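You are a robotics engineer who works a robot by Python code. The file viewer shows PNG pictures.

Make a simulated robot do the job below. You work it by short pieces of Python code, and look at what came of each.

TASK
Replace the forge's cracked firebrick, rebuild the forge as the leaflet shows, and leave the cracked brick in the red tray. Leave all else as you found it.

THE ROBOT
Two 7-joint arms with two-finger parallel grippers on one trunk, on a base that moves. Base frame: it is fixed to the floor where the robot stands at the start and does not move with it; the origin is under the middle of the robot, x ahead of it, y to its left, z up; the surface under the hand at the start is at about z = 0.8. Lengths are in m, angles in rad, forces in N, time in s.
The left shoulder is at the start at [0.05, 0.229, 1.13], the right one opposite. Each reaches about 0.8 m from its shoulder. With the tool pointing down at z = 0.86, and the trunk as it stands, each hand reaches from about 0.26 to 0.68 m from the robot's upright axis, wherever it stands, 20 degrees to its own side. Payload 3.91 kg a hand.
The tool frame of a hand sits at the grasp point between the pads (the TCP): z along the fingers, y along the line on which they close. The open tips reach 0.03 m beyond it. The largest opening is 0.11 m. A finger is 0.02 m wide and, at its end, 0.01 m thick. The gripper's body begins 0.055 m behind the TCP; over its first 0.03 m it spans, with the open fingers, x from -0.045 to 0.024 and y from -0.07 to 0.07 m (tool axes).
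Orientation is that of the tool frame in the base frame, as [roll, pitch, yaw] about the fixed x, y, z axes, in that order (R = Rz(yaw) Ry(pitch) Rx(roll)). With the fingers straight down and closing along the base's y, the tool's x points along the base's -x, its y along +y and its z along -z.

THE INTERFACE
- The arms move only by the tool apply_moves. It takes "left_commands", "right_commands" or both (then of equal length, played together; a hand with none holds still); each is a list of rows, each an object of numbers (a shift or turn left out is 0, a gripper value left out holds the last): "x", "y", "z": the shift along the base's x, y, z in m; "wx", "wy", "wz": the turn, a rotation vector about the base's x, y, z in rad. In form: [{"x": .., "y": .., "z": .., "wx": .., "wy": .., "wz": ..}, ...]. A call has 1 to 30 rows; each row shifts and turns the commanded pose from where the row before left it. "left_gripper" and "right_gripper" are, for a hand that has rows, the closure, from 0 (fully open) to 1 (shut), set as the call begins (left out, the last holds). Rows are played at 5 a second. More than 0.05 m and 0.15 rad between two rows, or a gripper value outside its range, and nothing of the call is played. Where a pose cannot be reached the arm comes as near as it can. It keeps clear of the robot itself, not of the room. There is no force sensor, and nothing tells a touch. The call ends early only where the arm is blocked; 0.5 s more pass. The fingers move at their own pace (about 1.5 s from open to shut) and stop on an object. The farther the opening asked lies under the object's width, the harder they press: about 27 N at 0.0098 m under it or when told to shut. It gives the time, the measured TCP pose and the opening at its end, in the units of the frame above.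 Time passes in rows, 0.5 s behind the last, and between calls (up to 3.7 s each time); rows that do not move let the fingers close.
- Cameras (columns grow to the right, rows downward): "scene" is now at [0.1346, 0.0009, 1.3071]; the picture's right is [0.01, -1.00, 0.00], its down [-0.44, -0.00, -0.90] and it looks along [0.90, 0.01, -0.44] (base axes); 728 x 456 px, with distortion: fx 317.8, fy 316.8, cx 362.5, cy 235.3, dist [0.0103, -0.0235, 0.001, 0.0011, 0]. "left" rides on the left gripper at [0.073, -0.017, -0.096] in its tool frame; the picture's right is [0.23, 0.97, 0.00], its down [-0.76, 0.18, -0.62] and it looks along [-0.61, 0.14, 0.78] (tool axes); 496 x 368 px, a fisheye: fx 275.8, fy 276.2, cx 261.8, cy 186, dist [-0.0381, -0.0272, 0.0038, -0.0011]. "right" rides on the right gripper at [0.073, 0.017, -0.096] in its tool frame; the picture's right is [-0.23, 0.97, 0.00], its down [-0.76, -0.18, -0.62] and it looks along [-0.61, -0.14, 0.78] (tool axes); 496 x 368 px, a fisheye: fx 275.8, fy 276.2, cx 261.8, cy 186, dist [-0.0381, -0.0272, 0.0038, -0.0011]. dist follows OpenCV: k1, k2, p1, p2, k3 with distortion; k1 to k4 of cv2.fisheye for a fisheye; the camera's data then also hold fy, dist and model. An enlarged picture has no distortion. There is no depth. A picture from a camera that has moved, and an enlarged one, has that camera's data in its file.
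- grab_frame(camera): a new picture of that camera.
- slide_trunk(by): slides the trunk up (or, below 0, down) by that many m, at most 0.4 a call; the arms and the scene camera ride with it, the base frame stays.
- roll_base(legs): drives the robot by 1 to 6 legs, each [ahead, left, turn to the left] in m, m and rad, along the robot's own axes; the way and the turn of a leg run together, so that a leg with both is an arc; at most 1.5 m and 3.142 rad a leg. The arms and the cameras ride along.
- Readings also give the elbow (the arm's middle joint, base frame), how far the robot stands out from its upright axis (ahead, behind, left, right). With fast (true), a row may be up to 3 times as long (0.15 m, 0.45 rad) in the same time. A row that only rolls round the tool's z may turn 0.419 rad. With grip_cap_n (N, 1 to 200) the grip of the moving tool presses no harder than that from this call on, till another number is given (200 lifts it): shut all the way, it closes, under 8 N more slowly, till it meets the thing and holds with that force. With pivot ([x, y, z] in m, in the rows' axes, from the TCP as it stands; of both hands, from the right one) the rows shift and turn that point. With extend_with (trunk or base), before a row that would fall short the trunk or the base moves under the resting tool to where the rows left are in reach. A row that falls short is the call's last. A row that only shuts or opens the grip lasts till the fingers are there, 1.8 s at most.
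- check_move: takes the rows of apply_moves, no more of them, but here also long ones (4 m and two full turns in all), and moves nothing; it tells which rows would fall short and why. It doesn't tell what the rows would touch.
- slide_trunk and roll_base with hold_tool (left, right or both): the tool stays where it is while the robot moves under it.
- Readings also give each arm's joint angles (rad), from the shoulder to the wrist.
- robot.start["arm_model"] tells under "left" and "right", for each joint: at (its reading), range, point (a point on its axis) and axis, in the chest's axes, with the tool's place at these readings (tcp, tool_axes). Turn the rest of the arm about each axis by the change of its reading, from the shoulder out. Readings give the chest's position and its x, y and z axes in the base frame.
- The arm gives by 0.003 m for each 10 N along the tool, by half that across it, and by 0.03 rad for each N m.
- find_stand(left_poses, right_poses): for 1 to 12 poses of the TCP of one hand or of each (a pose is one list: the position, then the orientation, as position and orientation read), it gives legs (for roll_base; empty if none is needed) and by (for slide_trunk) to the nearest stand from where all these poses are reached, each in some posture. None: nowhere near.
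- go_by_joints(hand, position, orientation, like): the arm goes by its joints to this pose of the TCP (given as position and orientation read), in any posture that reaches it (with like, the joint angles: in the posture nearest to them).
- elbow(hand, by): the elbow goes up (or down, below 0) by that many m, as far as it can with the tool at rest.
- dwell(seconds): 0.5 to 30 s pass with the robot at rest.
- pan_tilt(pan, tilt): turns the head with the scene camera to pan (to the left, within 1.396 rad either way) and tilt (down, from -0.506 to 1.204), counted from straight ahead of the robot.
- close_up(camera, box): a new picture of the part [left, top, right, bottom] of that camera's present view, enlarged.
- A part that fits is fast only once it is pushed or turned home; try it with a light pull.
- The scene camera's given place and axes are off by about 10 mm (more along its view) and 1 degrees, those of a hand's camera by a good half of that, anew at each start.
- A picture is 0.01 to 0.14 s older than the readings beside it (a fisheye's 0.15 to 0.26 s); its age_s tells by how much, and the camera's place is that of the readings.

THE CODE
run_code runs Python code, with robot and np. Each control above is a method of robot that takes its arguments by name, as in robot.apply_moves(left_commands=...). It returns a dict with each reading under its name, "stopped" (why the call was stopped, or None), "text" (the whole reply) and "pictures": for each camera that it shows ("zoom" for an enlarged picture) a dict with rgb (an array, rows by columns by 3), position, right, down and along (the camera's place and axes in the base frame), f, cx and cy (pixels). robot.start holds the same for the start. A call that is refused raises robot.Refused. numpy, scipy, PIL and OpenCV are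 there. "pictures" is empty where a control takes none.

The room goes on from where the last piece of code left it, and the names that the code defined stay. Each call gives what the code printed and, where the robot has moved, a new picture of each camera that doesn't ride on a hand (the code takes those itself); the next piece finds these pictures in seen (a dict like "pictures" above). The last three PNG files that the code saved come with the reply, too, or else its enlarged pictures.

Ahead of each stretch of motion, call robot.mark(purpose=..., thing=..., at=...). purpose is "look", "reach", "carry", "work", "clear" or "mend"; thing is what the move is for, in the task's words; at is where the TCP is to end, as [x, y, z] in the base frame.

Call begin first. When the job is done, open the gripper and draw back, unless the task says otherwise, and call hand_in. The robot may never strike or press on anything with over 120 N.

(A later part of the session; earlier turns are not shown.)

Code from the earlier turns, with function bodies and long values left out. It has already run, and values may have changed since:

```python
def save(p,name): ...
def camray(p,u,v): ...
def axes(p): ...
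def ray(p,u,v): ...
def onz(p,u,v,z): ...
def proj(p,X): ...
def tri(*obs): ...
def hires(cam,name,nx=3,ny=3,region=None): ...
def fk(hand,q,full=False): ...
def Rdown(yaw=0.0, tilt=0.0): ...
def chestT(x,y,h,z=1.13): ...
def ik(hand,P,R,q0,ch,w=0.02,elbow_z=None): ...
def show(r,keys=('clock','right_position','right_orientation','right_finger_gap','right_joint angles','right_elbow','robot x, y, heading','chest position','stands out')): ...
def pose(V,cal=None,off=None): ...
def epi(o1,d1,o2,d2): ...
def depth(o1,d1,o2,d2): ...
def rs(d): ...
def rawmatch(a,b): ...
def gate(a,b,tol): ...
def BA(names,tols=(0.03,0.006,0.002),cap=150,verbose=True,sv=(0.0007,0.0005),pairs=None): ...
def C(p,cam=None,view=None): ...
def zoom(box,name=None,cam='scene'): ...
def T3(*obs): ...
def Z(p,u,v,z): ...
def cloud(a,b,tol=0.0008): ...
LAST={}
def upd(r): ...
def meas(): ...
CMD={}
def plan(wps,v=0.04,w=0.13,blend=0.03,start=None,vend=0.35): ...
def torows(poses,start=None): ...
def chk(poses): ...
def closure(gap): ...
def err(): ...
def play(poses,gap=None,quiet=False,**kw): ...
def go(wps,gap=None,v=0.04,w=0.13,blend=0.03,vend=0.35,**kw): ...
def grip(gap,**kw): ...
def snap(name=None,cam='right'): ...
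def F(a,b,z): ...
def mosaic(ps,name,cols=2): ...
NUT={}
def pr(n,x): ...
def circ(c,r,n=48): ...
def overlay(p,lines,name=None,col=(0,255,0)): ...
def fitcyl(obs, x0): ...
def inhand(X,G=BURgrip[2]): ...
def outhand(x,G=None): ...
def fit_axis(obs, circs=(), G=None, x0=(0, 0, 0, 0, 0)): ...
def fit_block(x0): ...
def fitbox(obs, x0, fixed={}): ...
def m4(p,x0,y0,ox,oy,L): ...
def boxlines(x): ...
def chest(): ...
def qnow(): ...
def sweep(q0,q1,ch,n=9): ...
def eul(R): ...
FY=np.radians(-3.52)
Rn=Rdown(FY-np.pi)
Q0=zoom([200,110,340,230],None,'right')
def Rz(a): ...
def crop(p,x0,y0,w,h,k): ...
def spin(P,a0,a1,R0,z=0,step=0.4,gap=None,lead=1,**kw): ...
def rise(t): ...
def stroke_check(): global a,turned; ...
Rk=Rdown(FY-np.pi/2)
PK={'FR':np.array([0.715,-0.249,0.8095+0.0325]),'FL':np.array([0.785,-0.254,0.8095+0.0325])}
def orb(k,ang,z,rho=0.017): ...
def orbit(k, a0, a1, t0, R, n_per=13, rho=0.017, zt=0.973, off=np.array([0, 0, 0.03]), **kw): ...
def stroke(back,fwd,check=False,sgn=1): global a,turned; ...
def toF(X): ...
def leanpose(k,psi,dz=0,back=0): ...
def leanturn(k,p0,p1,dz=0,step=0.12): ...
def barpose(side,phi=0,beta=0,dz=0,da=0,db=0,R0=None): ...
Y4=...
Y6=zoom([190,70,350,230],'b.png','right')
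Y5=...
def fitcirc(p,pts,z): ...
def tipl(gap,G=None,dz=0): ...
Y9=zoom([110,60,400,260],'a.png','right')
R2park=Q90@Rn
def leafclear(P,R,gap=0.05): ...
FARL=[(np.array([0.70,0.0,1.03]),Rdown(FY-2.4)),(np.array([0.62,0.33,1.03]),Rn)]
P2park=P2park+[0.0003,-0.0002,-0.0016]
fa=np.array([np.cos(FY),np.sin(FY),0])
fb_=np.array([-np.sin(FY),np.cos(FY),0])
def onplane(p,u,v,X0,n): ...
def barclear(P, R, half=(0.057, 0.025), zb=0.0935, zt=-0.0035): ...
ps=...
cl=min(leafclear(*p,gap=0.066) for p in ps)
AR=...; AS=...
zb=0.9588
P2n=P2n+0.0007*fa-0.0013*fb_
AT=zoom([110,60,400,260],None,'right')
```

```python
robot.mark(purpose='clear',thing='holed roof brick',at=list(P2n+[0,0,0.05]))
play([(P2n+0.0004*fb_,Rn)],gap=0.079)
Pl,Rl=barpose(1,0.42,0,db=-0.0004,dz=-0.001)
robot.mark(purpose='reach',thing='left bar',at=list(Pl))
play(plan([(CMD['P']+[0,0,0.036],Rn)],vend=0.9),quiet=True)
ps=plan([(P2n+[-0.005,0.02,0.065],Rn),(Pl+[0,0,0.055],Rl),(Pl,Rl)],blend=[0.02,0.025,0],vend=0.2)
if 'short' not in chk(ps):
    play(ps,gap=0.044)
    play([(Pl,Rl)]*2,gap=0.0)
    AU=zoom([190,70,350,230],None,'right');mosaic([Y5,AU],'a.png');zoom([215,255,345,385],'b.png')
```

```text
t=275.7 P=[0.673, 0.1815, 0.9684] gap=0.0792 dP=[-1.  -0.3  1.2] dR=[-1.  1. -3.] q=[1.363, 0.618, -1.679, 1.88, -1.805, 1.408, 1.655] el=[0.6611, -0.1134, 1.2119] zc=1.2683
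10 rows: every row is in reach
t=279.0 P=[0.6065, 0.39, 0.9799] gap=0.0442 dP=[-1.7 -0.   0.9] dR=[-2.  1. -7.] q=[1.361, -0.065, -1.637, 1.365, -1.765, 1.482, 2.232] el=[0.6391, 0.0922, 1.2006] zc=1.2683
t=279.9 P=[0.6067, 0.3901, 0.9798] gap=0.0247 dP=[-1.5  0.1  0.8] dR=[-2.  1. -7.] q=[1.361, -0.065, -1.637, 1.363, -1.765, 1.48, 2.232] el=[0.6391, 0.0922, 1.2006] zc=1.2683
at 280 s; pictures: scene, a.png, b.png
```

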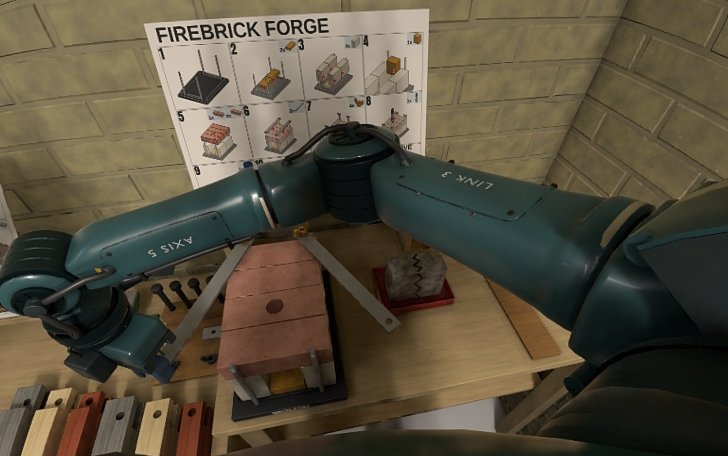

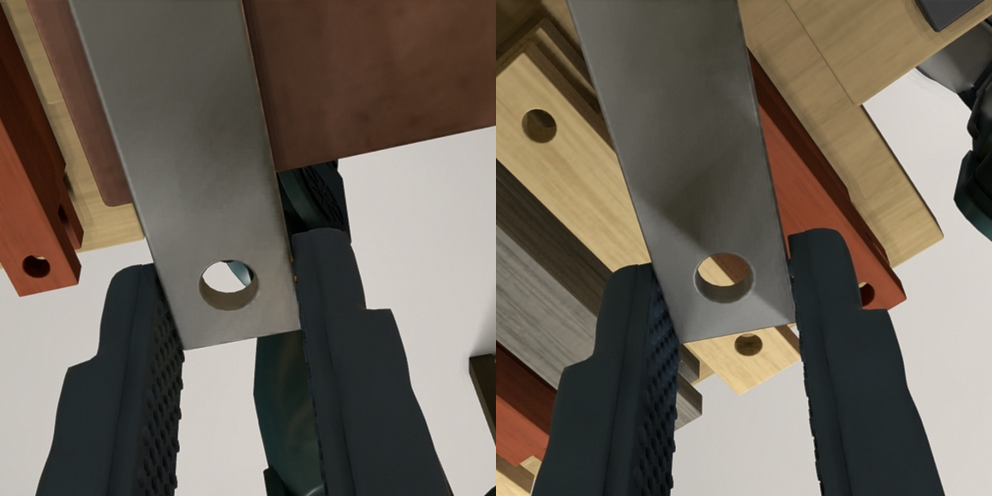

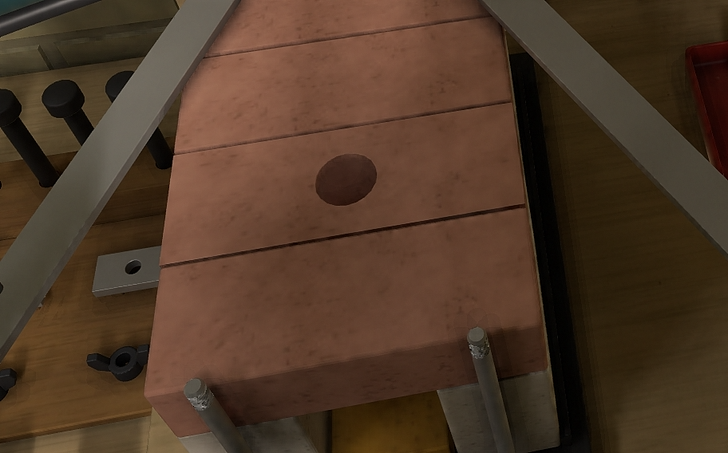

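```python
robot.mark(purpose='work',thing='swing left bar back onto its front rod',at=list(barpose(1,0,0,db=-0.0004)[0]))
back=[(0.415,0.008),(0.39,0.02),(0.34,0.03),(0.28,0.045),(0.22,0.068),(0.16,0.086),(0.10,0.088),(0.045,0.088),(0.01,0.086),(0.0,0.078),(0.0,0.069)]
ps=[barpose(1,f,b,db=-0.0004,dz=-0.0005) for f,b in back]
play(ps);r=upd(robot.dwell(seconds=0.5));print(err())
AV=zoom([230,125,310,205],'a.png','right');AW=zoom([205,335,265,390],'b.png')
```

```text
t=282.5 P=[0.5812, 0.2884, 0.9955] gap=0.0246 dP=[-1.6 -0.6 -0.7] dR=[ 2. -2. -1.] q=[1.375, 0.258, -1.646, 1.827, -1.724, 1.471, 1.941] el=[0.6671, -0.001, 1.2105] zc=1.2728
(array([-1.5447, -0.5721, -0.6263]), array([ 4.4522, -2.2744,  1.1235]))
at 283 s; pictures: scene, a.png, b.png
```

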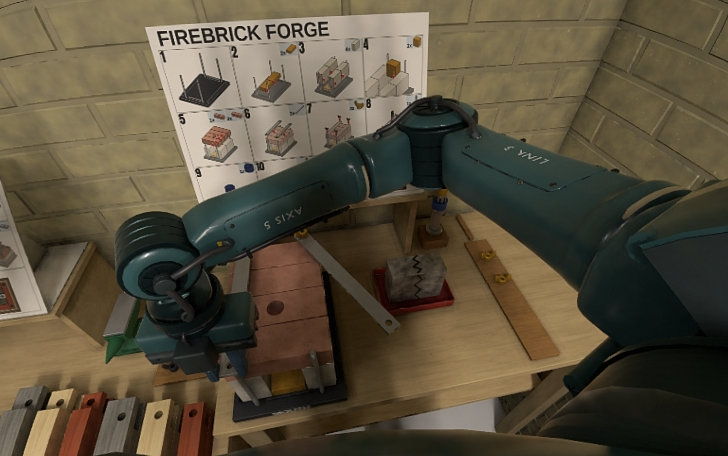

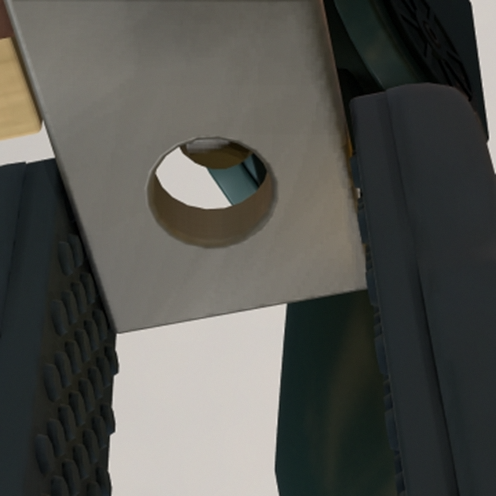

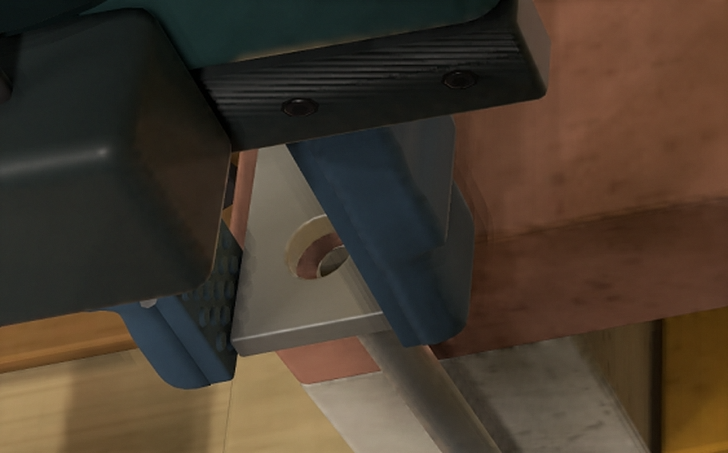

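```python
hA=toF(Z(AV,212,192,0.9748));rA=toF(Z(AV,215,133,0.967));print('hole',hA,'rod',rA,'scene hole',toF(Z(AW,318,247,0.9748)),'scene rod',toF(Z(AW,343,267,0.967)))
```

```text
hole [-0.1221  0.0548  0.9748] rod [-0.1214  0.0542  0.967 ] scene hole [-0.1217  0.0552  0.9748] scene rod [-0.1221  0.0535  0.967 ]
at 283 s; pictures: none, as the robot has not moved
```

```python
play([barpose(1,0,b,db=-0.0011,dz=-0.0005) for b in(0.06,0.05,0.04)])
if err()[0][2]<1.8:
    play([barpose(1,0,b,db=-0.0008,dz=-0.0008) for b in(0.026,0.012,0.003,0.0)])
    AX=zoom([230,125,310,205],None,'right')
    robot.mark(purpose='clear',thing='left bar',at=list(barpose(1,0,0,dz=0.04)[0]))
    play([(CMD['P'].copy(),CMD['R'].copy())],gap=0.044)
    Pr,Rr=barpose(-1,0.5,0,dz=-0.001)
    robot.mark(purpose='reach',thing='right bar',at=list(Pr))
    ps=plan([barpose(1,0,0,dz=0.05),(Pr+[0,0,0.055],Rr),(Pr,Rr)],blend=[0.022,0.025,0],vend=0.2)
    if 'short' not in chk(ps):
        play(ps)
        play([(Pr,Rr)]*2,gap=0.0)
        AU=zoom([190,70,350,230],None,'right');mosaic([AX,AU,Y4,Y6],'a.png');zoom([205,215,345,395],'b.png')
```

```text
t=283.9 P=[0.5825, 0.2881, 0.9897] gap=0.0247 dP=[ 0.8 -0.2  0.5] dR=[3. 1. 0.] q=[1.372, 0.253, -1.665, 1.836, -1.759, 1.466, 1.96] el=[0.6684, -0.0006, 1.2094] zc=1.2728
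t=284.8 P=[0.5805, 0.2883, 0.9799] gap=0.0246 dP=[ 0.  -0.4  0.7] dR=[-2. -1. -5.] q=[1.365, 0.241, -1.691, 1.843, -1.808, 1.464, 1.993] el=[0.6697, 0.0032, 1.2069] zc=1.2728
t=285.6 P=[0.5783, 0.2879, 0.9791] gap=0.0437 dP=[-2.2 -0.8 -0.1] dR=[-1. -1. -5.] q=[1.363, 0.241, -1.693, 1.843, -1.81, 1.463, 1.993] el=[0.6662, 0.0035, 1.207] zc=1.2728
11 rows: every row is in reach
t=288.2 P=[0.5982, 0.0595, 0.9786] gap=0.0437 dP=[ 0.9  1.3 -0.4] dR=[-2. -1. -8.] q=[1.361, 1.061, -1.761, 2.36, -1.913, 1.388, 1.206] el=[0.5975, -0.2354, 1.2294] zc=1.2699
t=289.2 P=[0.5982, 0.0595, 0.9787] gap=0.0246 dP=[ 0.9  1.3 -0.3] dR=[-2. -1. -6.] q=[1.361, 1.061, -1.761, 2.36, -1.913, 1.388, 1.206] el=[0.5975, -0.2354, 1.2294] zc=1.2699
at 289 s; pictures: scene, a.png, b.png
```

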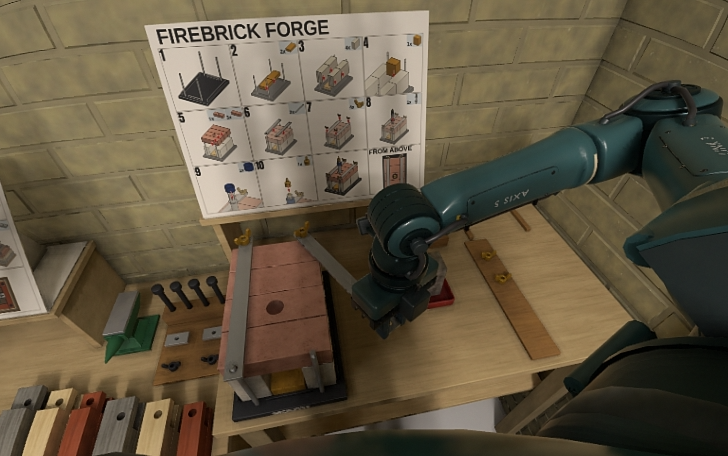

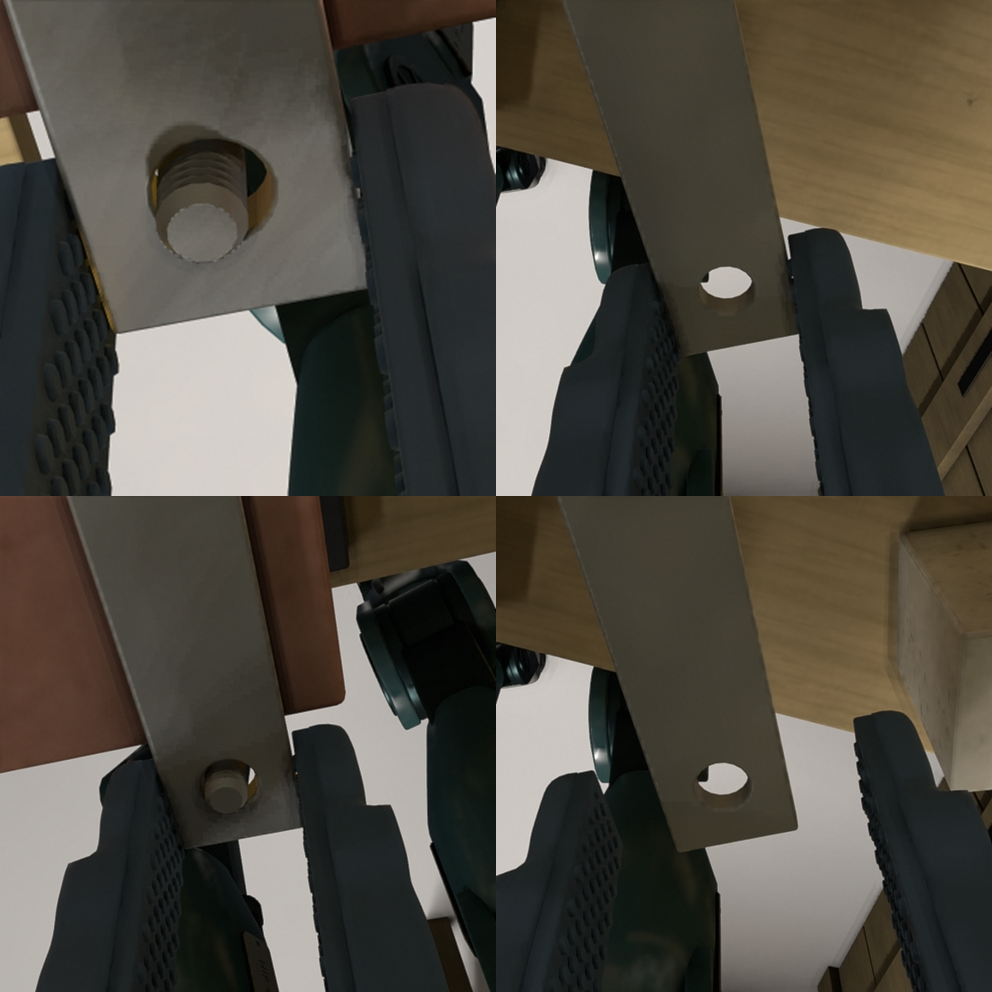

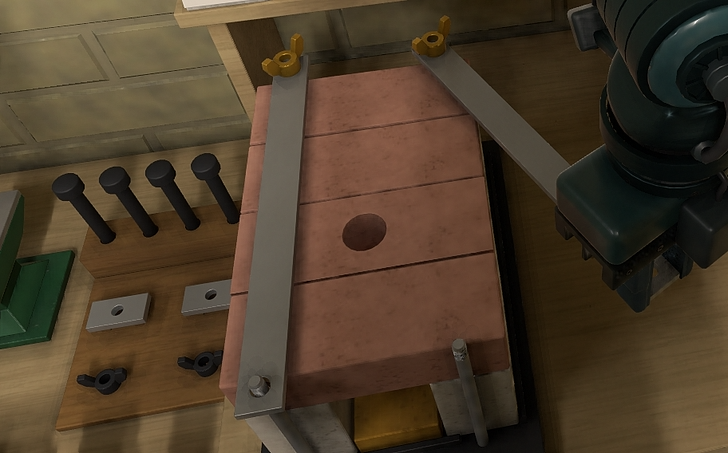

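```python
robot.mark(purpose='work',thing='swing right bar back onto its front rod',at=list(barpose(-1,0,0)[0]))
back=[(0.495,0.007),(0.465,0.015),(0.41,0.022),(0.35,0.03),(0.285,0.045),(0.22,0.068),(0.16,0.086),(0.10,0.088),(0.045,0.088),(0.01,0.086),(0.0,0.078),(0.0,0.069)]
ps=[barpose(-1,f,b,dz=-0.0008) for f,b in back]
play(ps)
AV=zoom([230,125,310,205],'a.png','right');AW=zoom([285,330,345,385],'b.png')
```

```text
t=291.9 P=[0.5765, 0.1784, 0.9947] gap=0.0246 dP=[ 0.4 -1.2 -1.2] dR=[-5. -2. -6.] q=[1.342, 0.613, -1.649, 2.168, -1.782, 1.485, 1.936] el=[0.6607, -0.1131, 1.2104] zc=1.272
at 292 s; pictures: scene, a.png, b.png
```

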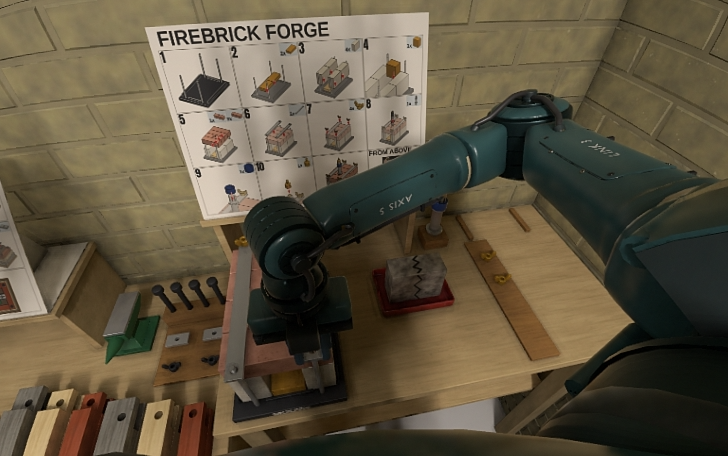

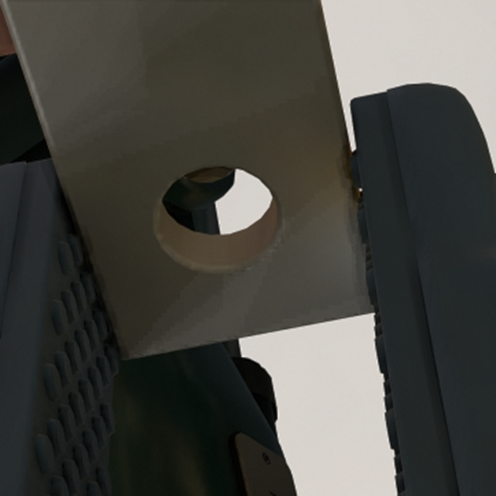

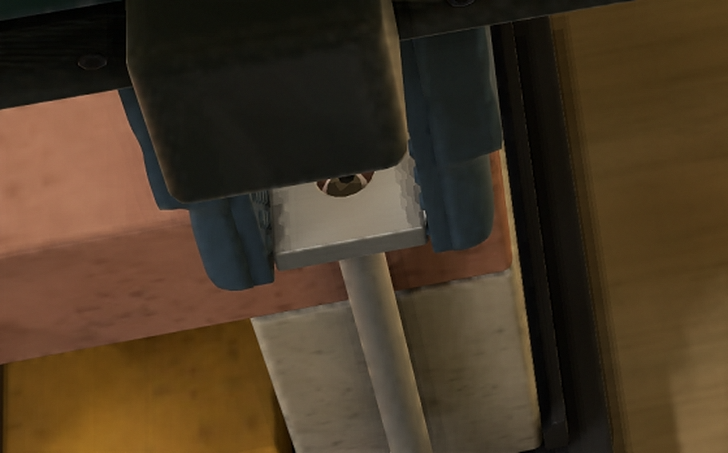

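```python
play([barpose(-1,0,b,da=0.001,db=0.0004,dz=-0.0008) for b in(0.062,0.052,0.04)])
if err()[0][2]<1.8:
    play([barpose(-1,0,b,da=0.0003,db=0.0003,dz=-0.0012) for b in(0.026,0.012,0.003,0.0)])
    AX=zoom([230,125,310,205],'a.png','right')
    robot.mark(purpose='clear',thing='right bar',at=list(barpose(-1,0,0,dz=0.04)[0]))
    play([(CMD['P'].copy(),CMD['R'].copy())],gap=0.036)
    robot.mark(purpose='reach',thing='wing nut on the board',at=list(PK['FR']))
    ps=plan([barpose(-1,0,0,dz=0.05),([0.70,-0.03,1.01],Rdown(FY-2.1)),(PK['FR']+[0,0.015,0.10],Rk),(PK['FR']+[0,0,0.03],Rk)],blend=[0.022,0.06,0.03,0],vend=0.15)
    cl=min(leafclear(*p,gap=0.04) for p in ps);print(cl,[np.round(p[0],3) for p in ps[-9:]])
    t=chk(ps+plan([(PK['FR']+[0,0,0.1],Rk)]+FARL,start=ps[-1]))
    if 'short' not in t and cl>0.008:
        play(ps)
        AY=zoom([200,80,340,220],None,'right');AZ_=zoom([215,215,345,395],'c.png')
        nb=PK['FR'][:2];overlay(AY,[circ(np.r_[nb,0.8210],r) for r in(0.0045,0.0088)],'b.png')
```

```text
t=292.8 P=[0.5754, 0.1794, 0.9885] gap=0.0246 dP=[-0.6 -0.6 -0.4] dR=[-4.  2. -7.] q=[1.332, 0.6, -1.667, 2.173, -1.826, 1.484, 1.96] el=[0.6593, -0.1091, 1.2066] zc=1.272
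t=293.8 P=[0.5754, 0.1799, 0.9789] gap=0.0245 dP=[ 1.3 -0.1  0.1] dR=[-5.  1. -7.] q=[1.318, 0.59, -1.693, 2.183, -1.894, 1.484, 1.991] el=[0.6593, -0.106, 1.2011] zc=1.272
t=294.6 P=[0.573, 0.1798, 0.9784] gap=0.0353 dP=[-1.1 -0.2 -0.4] dR=[-5.  1. -7.] q=[1.316, 0.588, -1.696, 2.183, -1.897, 1.484, 1.993] el=[0.6575, -0.1033, 1.2003] zc=1.2711
0.0613 [array([ 0.702, -0.068,  0.997]), array([ 0.705, -0.104,  0.986]), array([ 0.708, -0.14 ,  0.974]), array([ 0.711, -0.176,  0.962]), array([ 0.713, -0.212,  0.95 ]), array([ 0.715, -0.237,  0.923]), array([ 0.715, -0.244,  0.895]), array([ 0.715, -0.248,  0.878]), array([ 0.715, -0.249,  0.873])]
38 rows: every row is in reach
t=298.9 P=[0.7126, -0.2489, 0.8717] gap=0.0353 dP=[-2.4  0.1 -1.1] dR=[-0. -1.  1.] q=[1.108, 1.504, -1.782, 1.571, -1.607, 0.895, -1.126] el=[0.4865, -0.3192, 1.2477] zc=1.2707
at 299 s; pictures: scene, a.png, c.png, b.png
```

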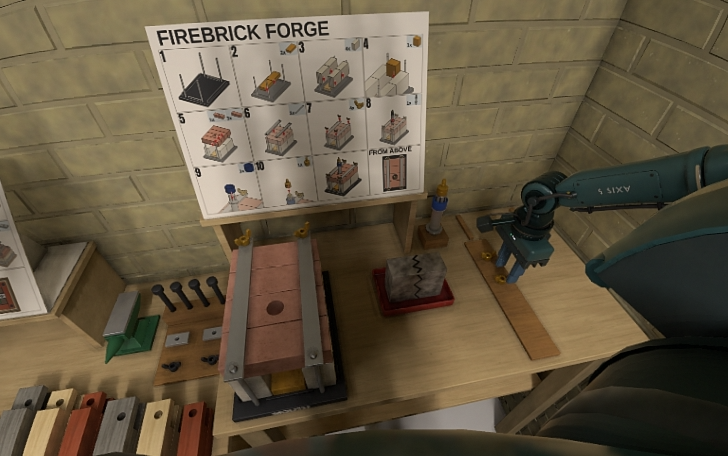

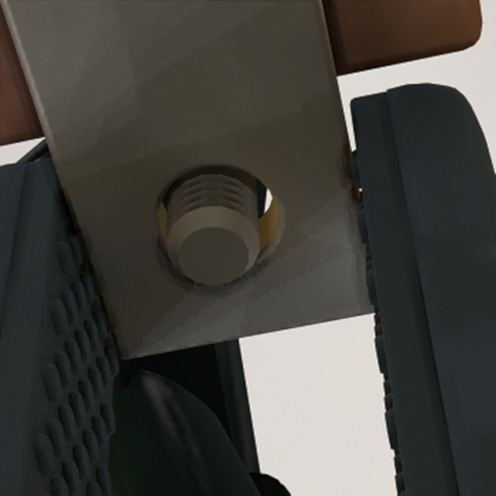

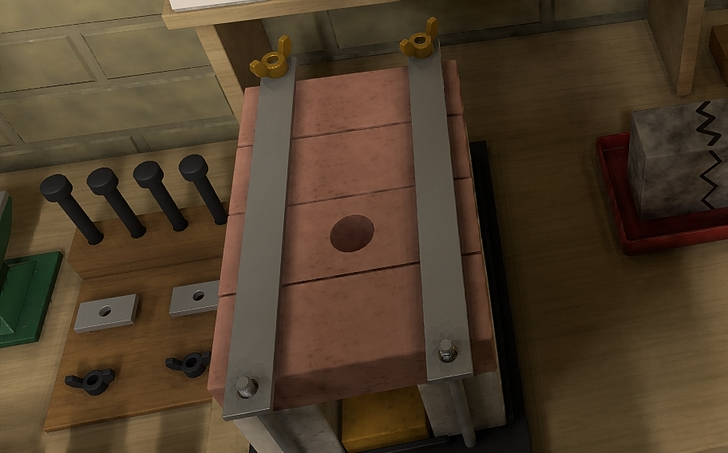

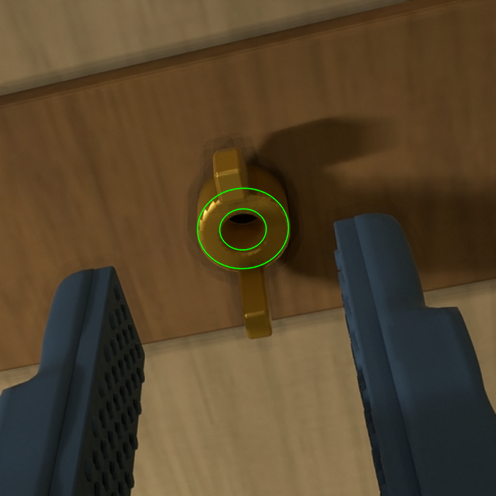

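```python
Pk=PK['FR']+[0,-0.0004,0.0002]
go([(Pk,Rk)],v=0.015,vend=0.25)
play([(Pk,Rk)]*2,gap=0.0)
BA_=zoom([200,110,340,230],None,'right')
PnA=np.r_[NUT['FR'][:2]+[-0.0006,0.0001],0.9925];a=4.7
robot.mark(purpose='carry',thing='wing nut onto the near right rod',at=list(PnA+[0,0,0.005]))
ps=plan([(Pk+[0,0.01,0.10],Rk),([0.70,-0.03,1.02],Rz(2.6)@Rn),(PnA+[0.02,-0.04,0.05],Rz(4.0)@Rn),(PnA+[0,0,0.028],Rz(a)@Rn),(PnA+[0,0,0.016],Rz(a)@Rn)],blend=[0.03,0.06,0.02,0.006,0],w=0.145,vend=0.2)
cl=min(leafclear(*p,gap=0.02) for p in ps);print(cl)
if 'short' not in chk(ps) and cl>0.008:
    play(ps)
    BB=zoom([200,110,340,230],None,'right');mosaic([BA_,BB],'a.png');BC=zoom([285,325,345,385],'b.png')
```

```text
t=299.9 P=[0.7138, -0.2487, 0.8425] gap=0.0353 dP=[-1.2  0.7 -0.5] dR=[ 2. -1.  1.] q=[1.052, 1.442, -1.806, 1.497, -1.588, 0.815, -1.138] el=[0.503, -0.3105, 1.236] zc=1.2707
t=300.9 P=[0.7139, -0.2488, 0.8427] gap=0.017 dP=[-1.1  0.6 -0.3] dR=[-0. -3.  1.] q=[1.052, 1.442, -1.806, 1.497, -1.588, 0.815, -1.138] el=[0.5049, -0.3108, 1.2379] zc=1.2707
0.0603
27 rows: every row is in reach
t=306.8 P=[0.5798, 0.1788, 1.0075] gap=0.017 dP=[-0.4 -0.9 -1. ] dR=[-2. -1. -0.] q=[1.393, 0.604, -1.655, 2.206, -1.799, 1.513, -2.717] el=[0.6628, -0.1089, 1.2197] zc=1.271
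at 307 s; pictures: scene, a.png, b.png
```

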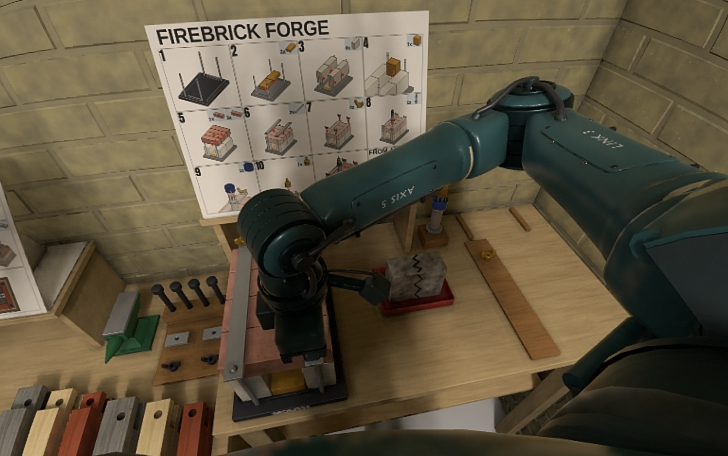

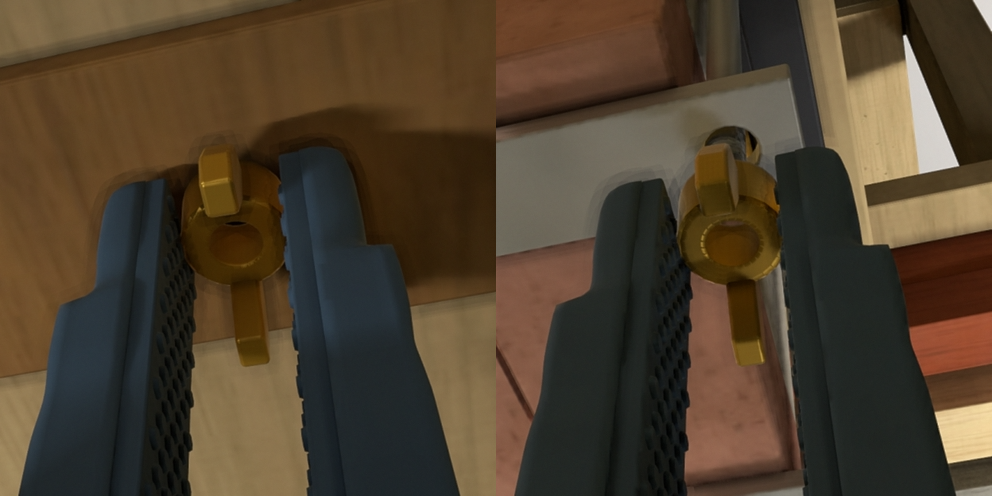

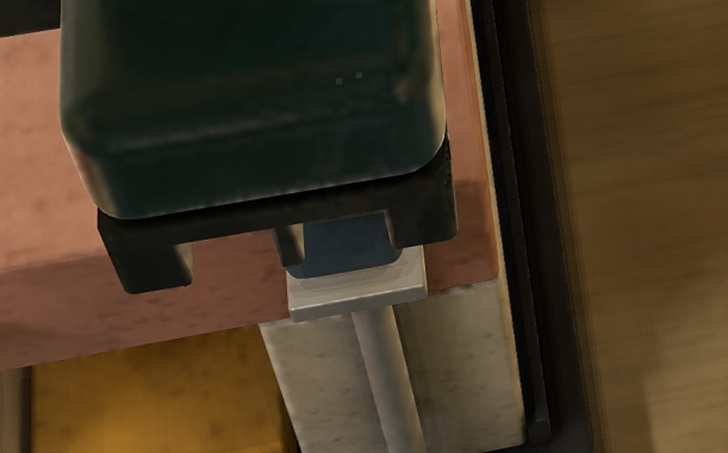

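```python
BD=zoom([240,125,300,185],None,'right')
P,R=meas();nc=Z(BB,236,243,P[2]-0.0335+0.0115);print('nut centre',nc,'TCP',P,'rod',NUT['FR'])
overlay(BD,[circ(np.r_[nc[:2],0.959],0.004),circ(np.r_[nc[:2],0.959],0.0056),circ(nc,0.0044)],'a.png')
```

```text
nut centre [0.5809 0.1794 0.9855] TCP [0.5798 0.1788 1.0075] rod [0.5808 0.1796 0.971 ]
at 307 s; pictures: a.png
```

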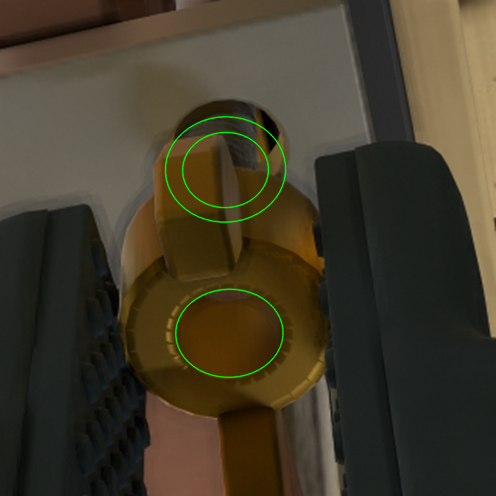

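```python
PnA=PnA+[0.0005,-0.0002,0]
play([(PnA+[0,0,z],Rz(a)@Rn) for z in(0.012,0.009,0.0065,0.0045,0.0035)])
BE=zoom([200,110,340,230],None,'right')
robot.mark(purpose='work',thing='screw down near right wing nut',at=list(PnA))
spin(PnA,a,a-1.5*np.pi,Rn,0.003,step=0.33,lead=0);a-=1.5*np.pi
BF=zoom([200,110,340,230],None,'right')
mosaic([BE,BF,crop(BE,172,150,124,124,4),crop(BF,172,150,124,124,4)],'a.png')
```

```text
t=307.9 P=[0.5805, 0.1784, 0.9968] gap=0.017 dP=[-0.2 -1.1  0.8] dR=[-2. -0. -2.] q=[1.37, 0.602, -1.674, 2.194, -1.831, 1.496, -2.723] el=[0.6619, -0.1083, 1.2135] zc=1.2711
t=311.5 P=[0.5798, 0.1792, 0.995] gap=0.017 dP=[-0.9 -0.3 -0.5] dR=[ 3. -6. -6.] q=[1.042, 0.586, -1.34, 2.197, -1.981, 1.756, 1.902] el=[0.6351, -0.1139, 1.1402] zc=1.2708
at 312 s; pictures: scene, a.png
```

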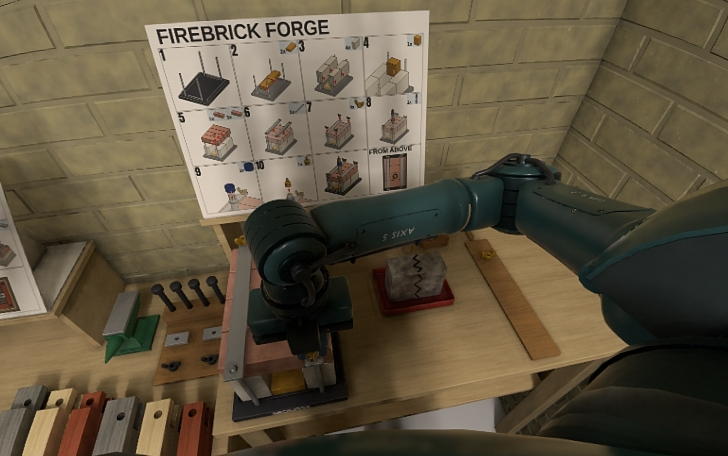

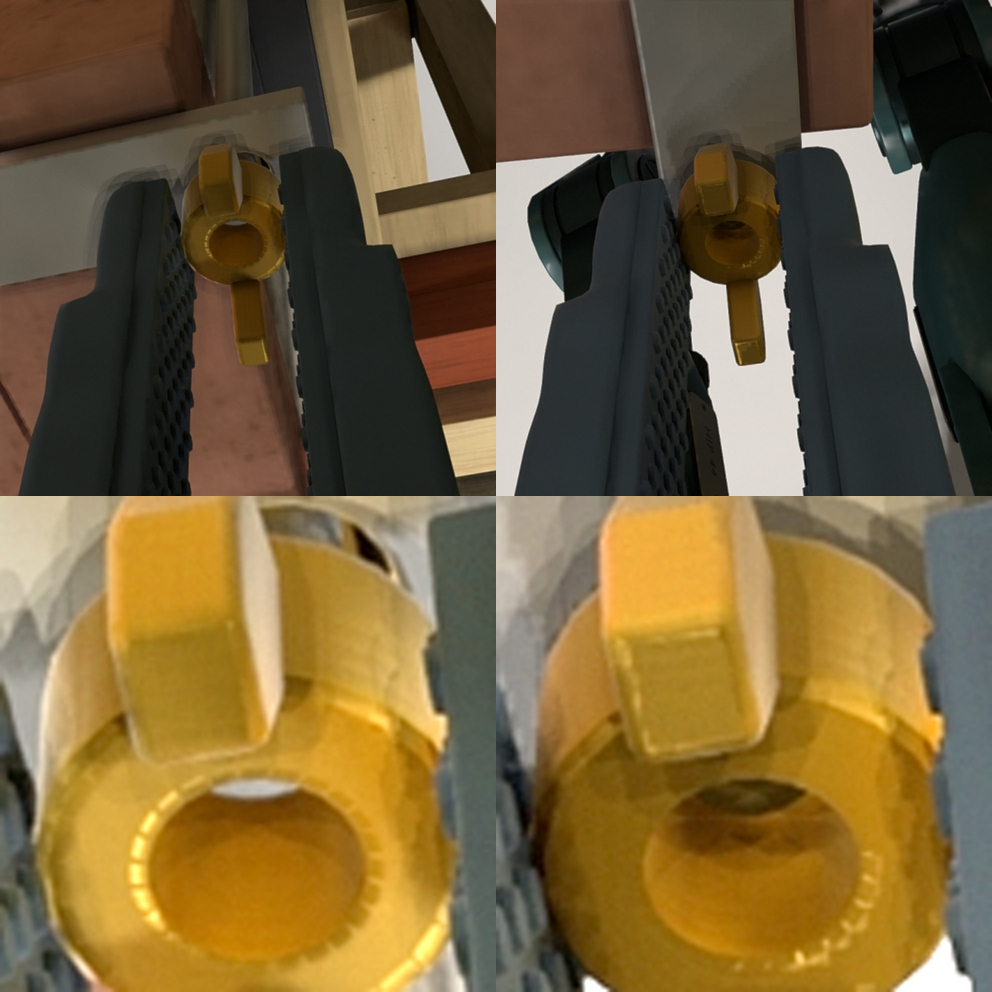

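```python
turned=3.3*2*np.pi
def tstroke(fwd,back=1.5*np.pi,quiet=True):
    global a,turned
    z=rise(turned)
    play([(PnA+[0,0,z],Rz(a)@Rn)],gap=0.05,quiet=True)
    spin(PnA,a,a+back,Rn,z,lead=0,quiet=True);a+=back
    play([(PnA+[0,0,z],Rz(a)@Rn)]*3,gap=0.0,quiet=quiet)
    spin(PnA,a,a-fwd,Rn,z-0.0007,lead=0);a-=fwd;turned-=fwd
    q=zoom([200,110,340,230],None,'right');print('turns up',round(turned/2/np.pi,2),'a',round(a,2));return q
qs=[tstroke(1.5*np.pi) for i in range(2)]
mosaic(qs+[crop(q,172,150,124,124,4) for q in qs],'a.png')
```

```text
t=319.3 P=[0.5796, 0.1802, 0.9953] gap=0.0364 dP=[-1.1  0.7 -0.6] dR=[ 2. -5. -8.] q=[1.038, 0.585, -1.34, 2.194, -1.981, 1.758, 1.901] el=[0.6316, -0.117, 1.1375] zc=1.2714
turns up 2.55 a -0.01
t=327.1 P=[0.5812, 0.1794, 0.9941] gap=0.017 dP=[ 0.5 -0.1 -0.9] dR=[ 4. -0. -9.] q=[1.026, 0.585, -1.328, 2.192, -1.984, 1.763, 1.894] el=[0.6319, -0.112, 1.1354] zc=1.2696
turns up 1.8 a -0.01
at 327 s; pictures: scene, a.png
```

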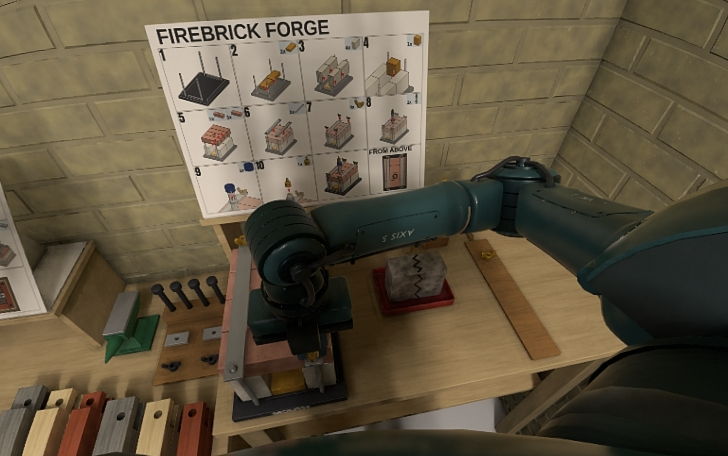

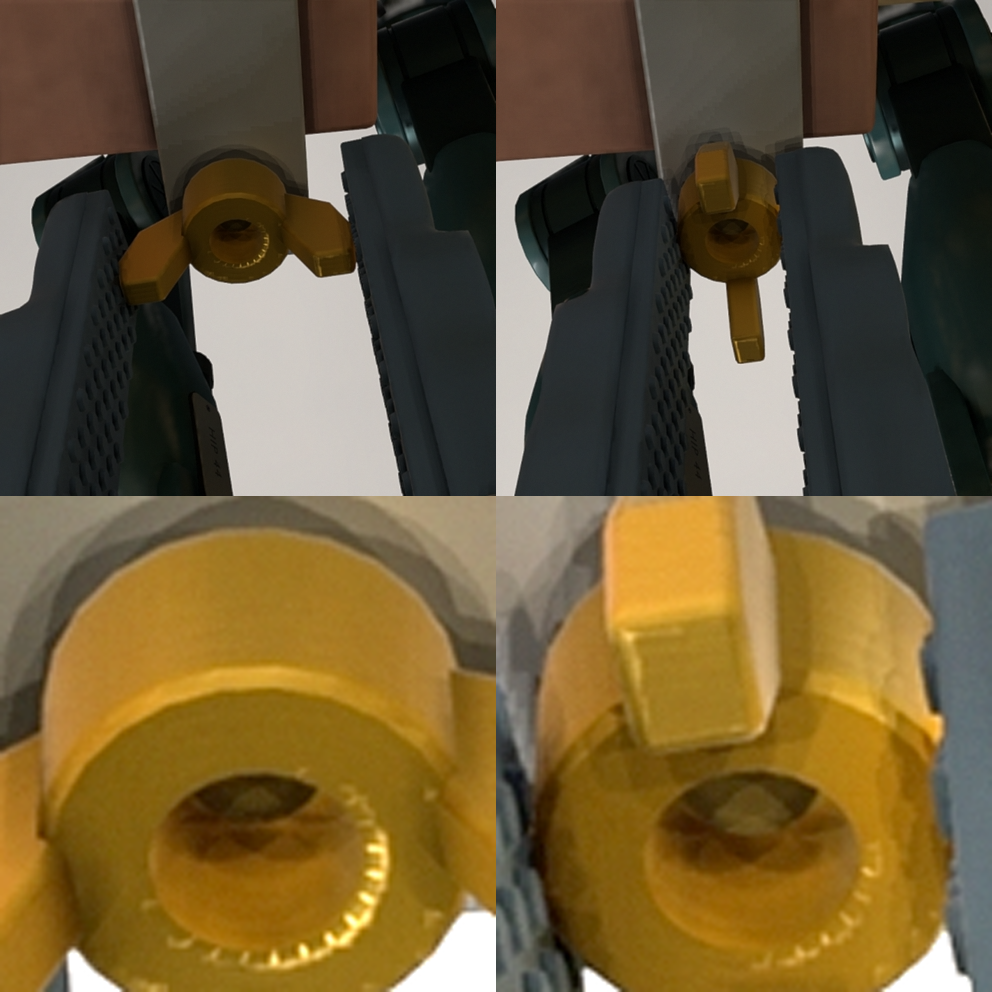

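```python
qs=[tstroke(1.5*np.pi) for i in range(2)]
mosaic(qs+[crop(q,172,150,124,124,4) for q in qs],'a.png')
```

```text
t=334.9 P=[0.5781, 0.18, 0.9936] gap=0.0363 dP=[-2.6  0.5 -0.5] dR=[ 1. -8. -8.] q=[1.028, 0.585, -1.333, 2.194, -1.99, 1.761, 1.897] el=[0.6332, -0.1113, 1.1336] zc=1.2696
turns up 1.05 a -0.01
t=342.8 P=[0.5795, 0.1795, 0.9932] gap=0.017 dP=[-1.2  0.   0.1] dR=[ -1.  -4. -10.] q=[1.026, 0.583, -1.34, 2.187, -1.993, 1.756, 1.897] el=[0.6337, -0.1103, 1.1348] zc=1.2717
turns up 0.3 a -0.01
at 343 s; pictures: scene, a.png
```

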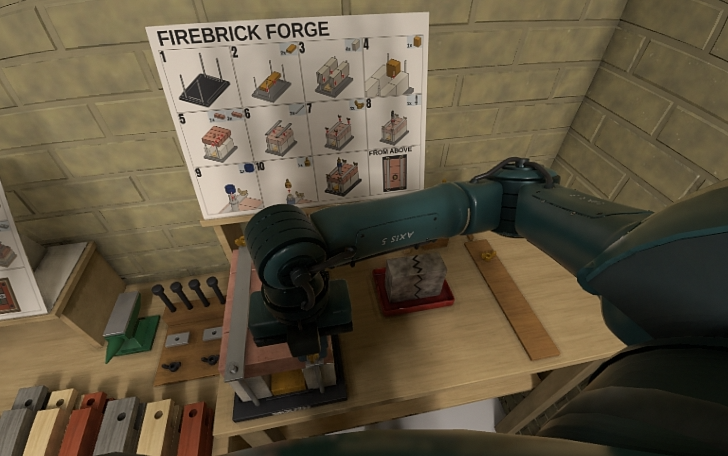

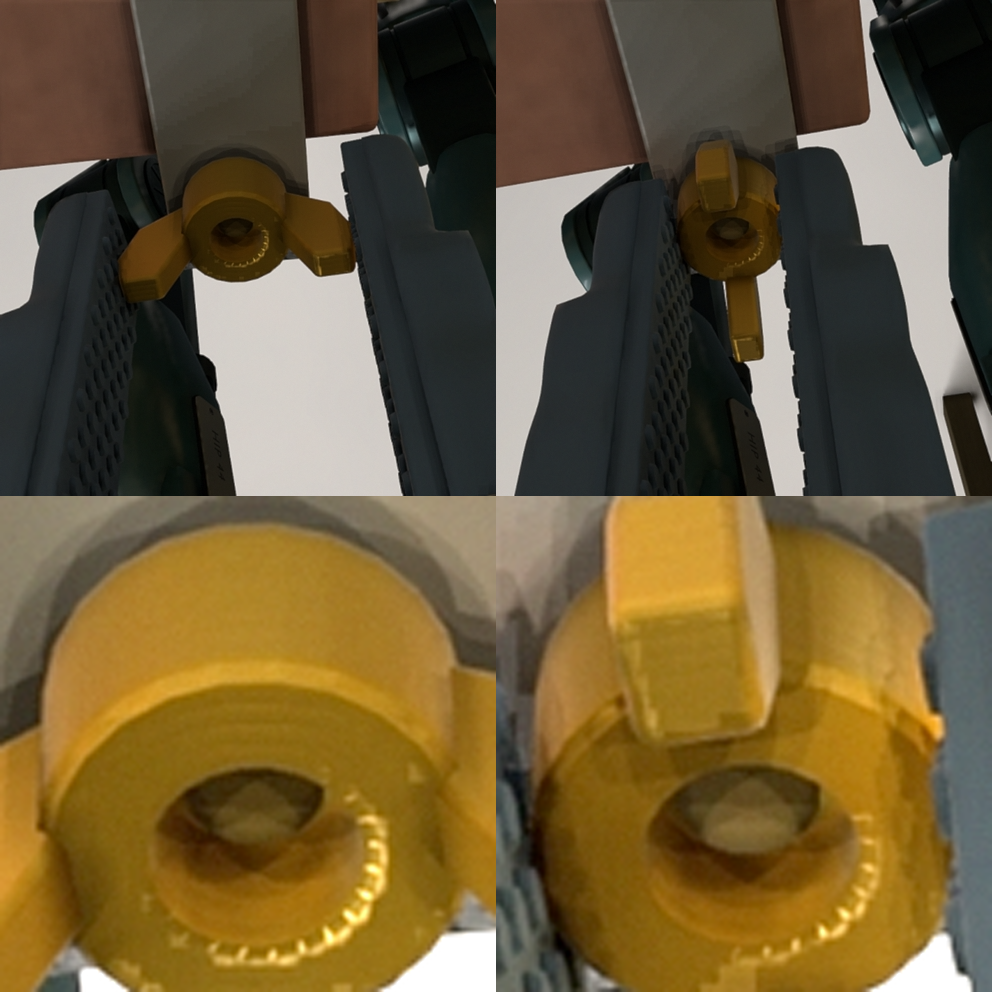

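```python
def tighten(amin,first,stepa=0.14,lim=11):
    global a
    spin(PnA,a,a-first,Rn,0,lead=0,step=0.3);a-=first
    base=err()[1][2];log=[]
    while a-stepa>=amin:
        spin(PnA,a,a-stepa,Rn,0,lead=0,quiet=True);a-=stepa
        e=err();log.append((round(a,2),round(e[1][2],1),LAST['right_finger_gap']))
        if e[1][2]-base>lim: break
    print(log)
play([(PnA,Rz(a)@Rn)],gap=0.05,quiet=True)
spin(PnA,a,a+np.pi/2,Rn,0,lead=0,quiet=True);a+=np.pi/2
play([(PnA,Rz(a)@Rn)]*3,gap=0.0)
tighten(-0.6,1.3)
q=zoom([200,110,340,230],None,'right');mosaic([q,crop(q,172,150,124,124,4),Q0,crop(Q0,172,150,124,124,4)],'a.png')
```

```text
t=345.7 P=[0.5791, 0.1789, 0.9919] gap=0.037 dP=[-1.6 -0.6 -0.6] dR=[-1. -2. -7.] q=[1.183, 0.604, -1.504, 2.187, -1.92, 1.628, 0.374] el=[0.6477, -0.1116, 1.1734] zc=1.2717
t=347.1 P=[0.5789, 0.1791, 0.9917] gap=0.037 dP=[-1.8 -0.4 -0.8] dR=[-2.  1. -8.] q=[1.059, 0.588, -1.372, 2.187, -1.972, 1.731, 1.635] el=[0.6369, -0.1094, 1.1435] zc=1.2695
[(0.12, np.float64(-5.0), 0.037), (-0.02, np.float64(-7.0), 0.037), (-0.16, np.float64(-6.0), 0.037), (-0.3, np.float64(-4.0), 0.037), (-0.44, np.float64(2.0), 0.037), (-0.58, np.float64(4.0), 0.037)]
at 350 s; pictures: scene, a.png
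```

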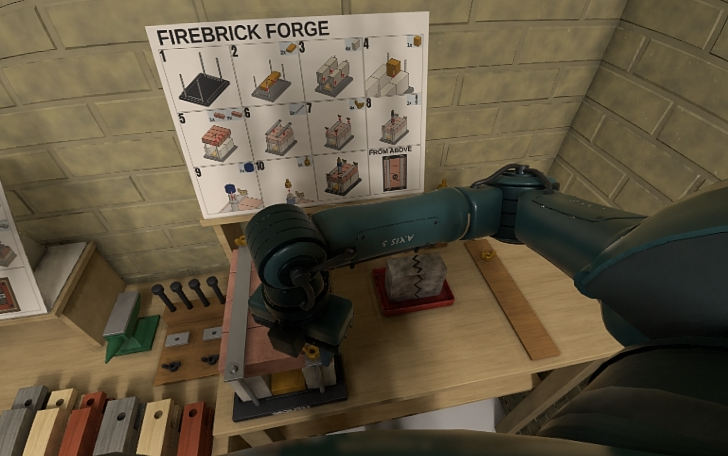

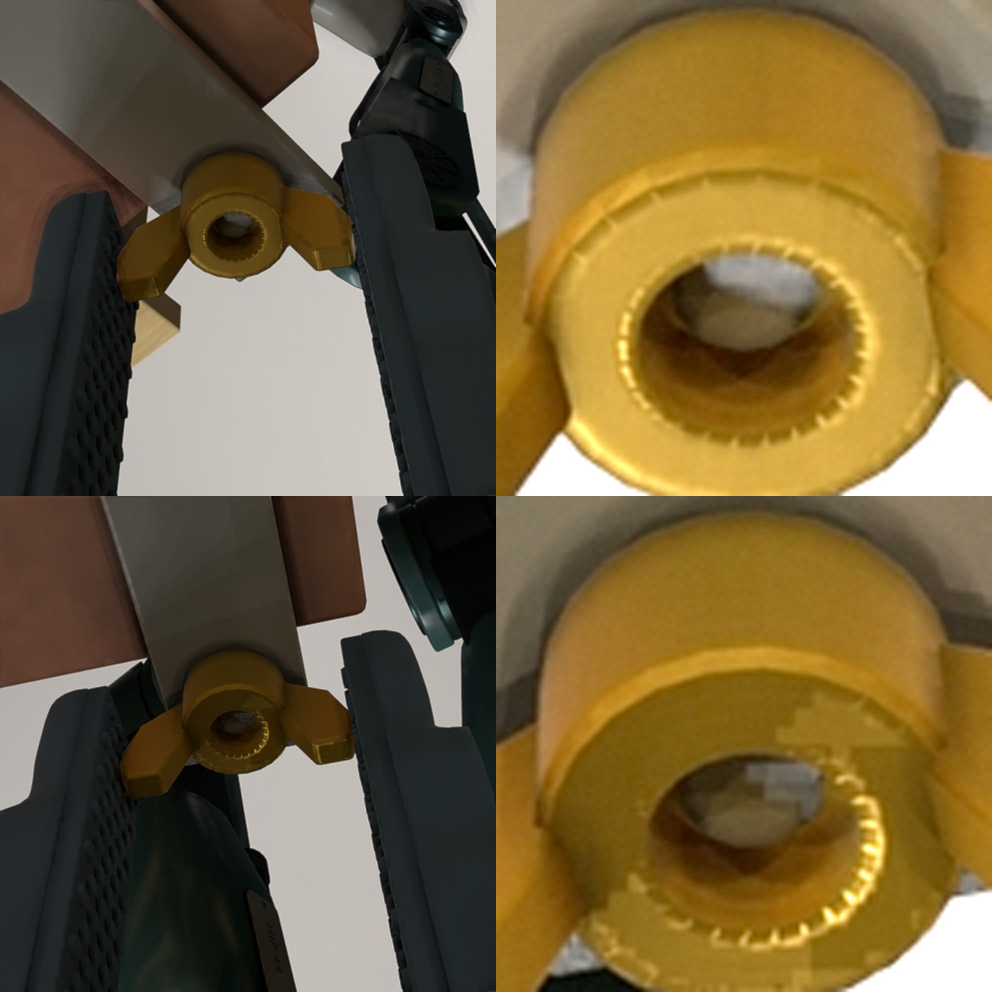

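```python
robot.mark(purpose='clear',thing='near right wing nut',at=list(PnA+[0,0,0.04]))
play([(PnA,Rz(a)@Rn)],gap=0.046)
Pk=PK['FL']+[0,-0.0002,0.0]
robot.mark(purpose='reach',thing='second wing nut on the board',at=list(Pk))
ps=plan([(PnA+[0,0,0.045],Rz(a)@Rn),([0.71,-0.03,1.01],Rdown(FY-2.1)),(Pk+[-0.012,0.005,0.10],Rk),(Pk+[0,0,0.028],Rk)],blend=[0.02,0.06,0.03,0],w=0.145,vend=0.15)
cl=min(leafclear(*p,gap=0.046) for p in ps);print(cl)
t=chk(ps+plan([(Pk+[0,0,0.1],Rk)]+FARL,start=ps[-1]))
if 'short' not in t and cl>0.008:
    play(ps)
    AY=zoom([200,80,340,220],None,'right');AZ_=zoom([215,215,345,395],'c.png')
    overlay(AY,[circ(np.r_[Pk[:2],0.8210],r) for r in(0.0045,0.0088)],'b.png')
```

```text
t=351.0 P=[0.5806, 0.1788, 0.9909] gap=0.0457 dP=[-0.1 -0.7 -1.6] dR=[ 4. -2. -8.] q=[0.99, 0.581, -1.304, 2.192, -2.009, 1.778, 2.45] el=[0.6282, -0.1129, 1.1276] zc=1.27
0.0259
41 rows: every row is in reach
t=355.8 P=[0.7836, -0.2544, 0.8708] gap=0.0457 dP=[-1.4 -0.2 -0.2] dR=[-5. -1. -3.] q=[0.885, 1.312, -1.408, 1.251, -1.58, 1.04, -1.278] el=[0.5292, -0.2935, 1.2106] zc=1.272
at 356 s; pictures: scene, c.png, b.png
```

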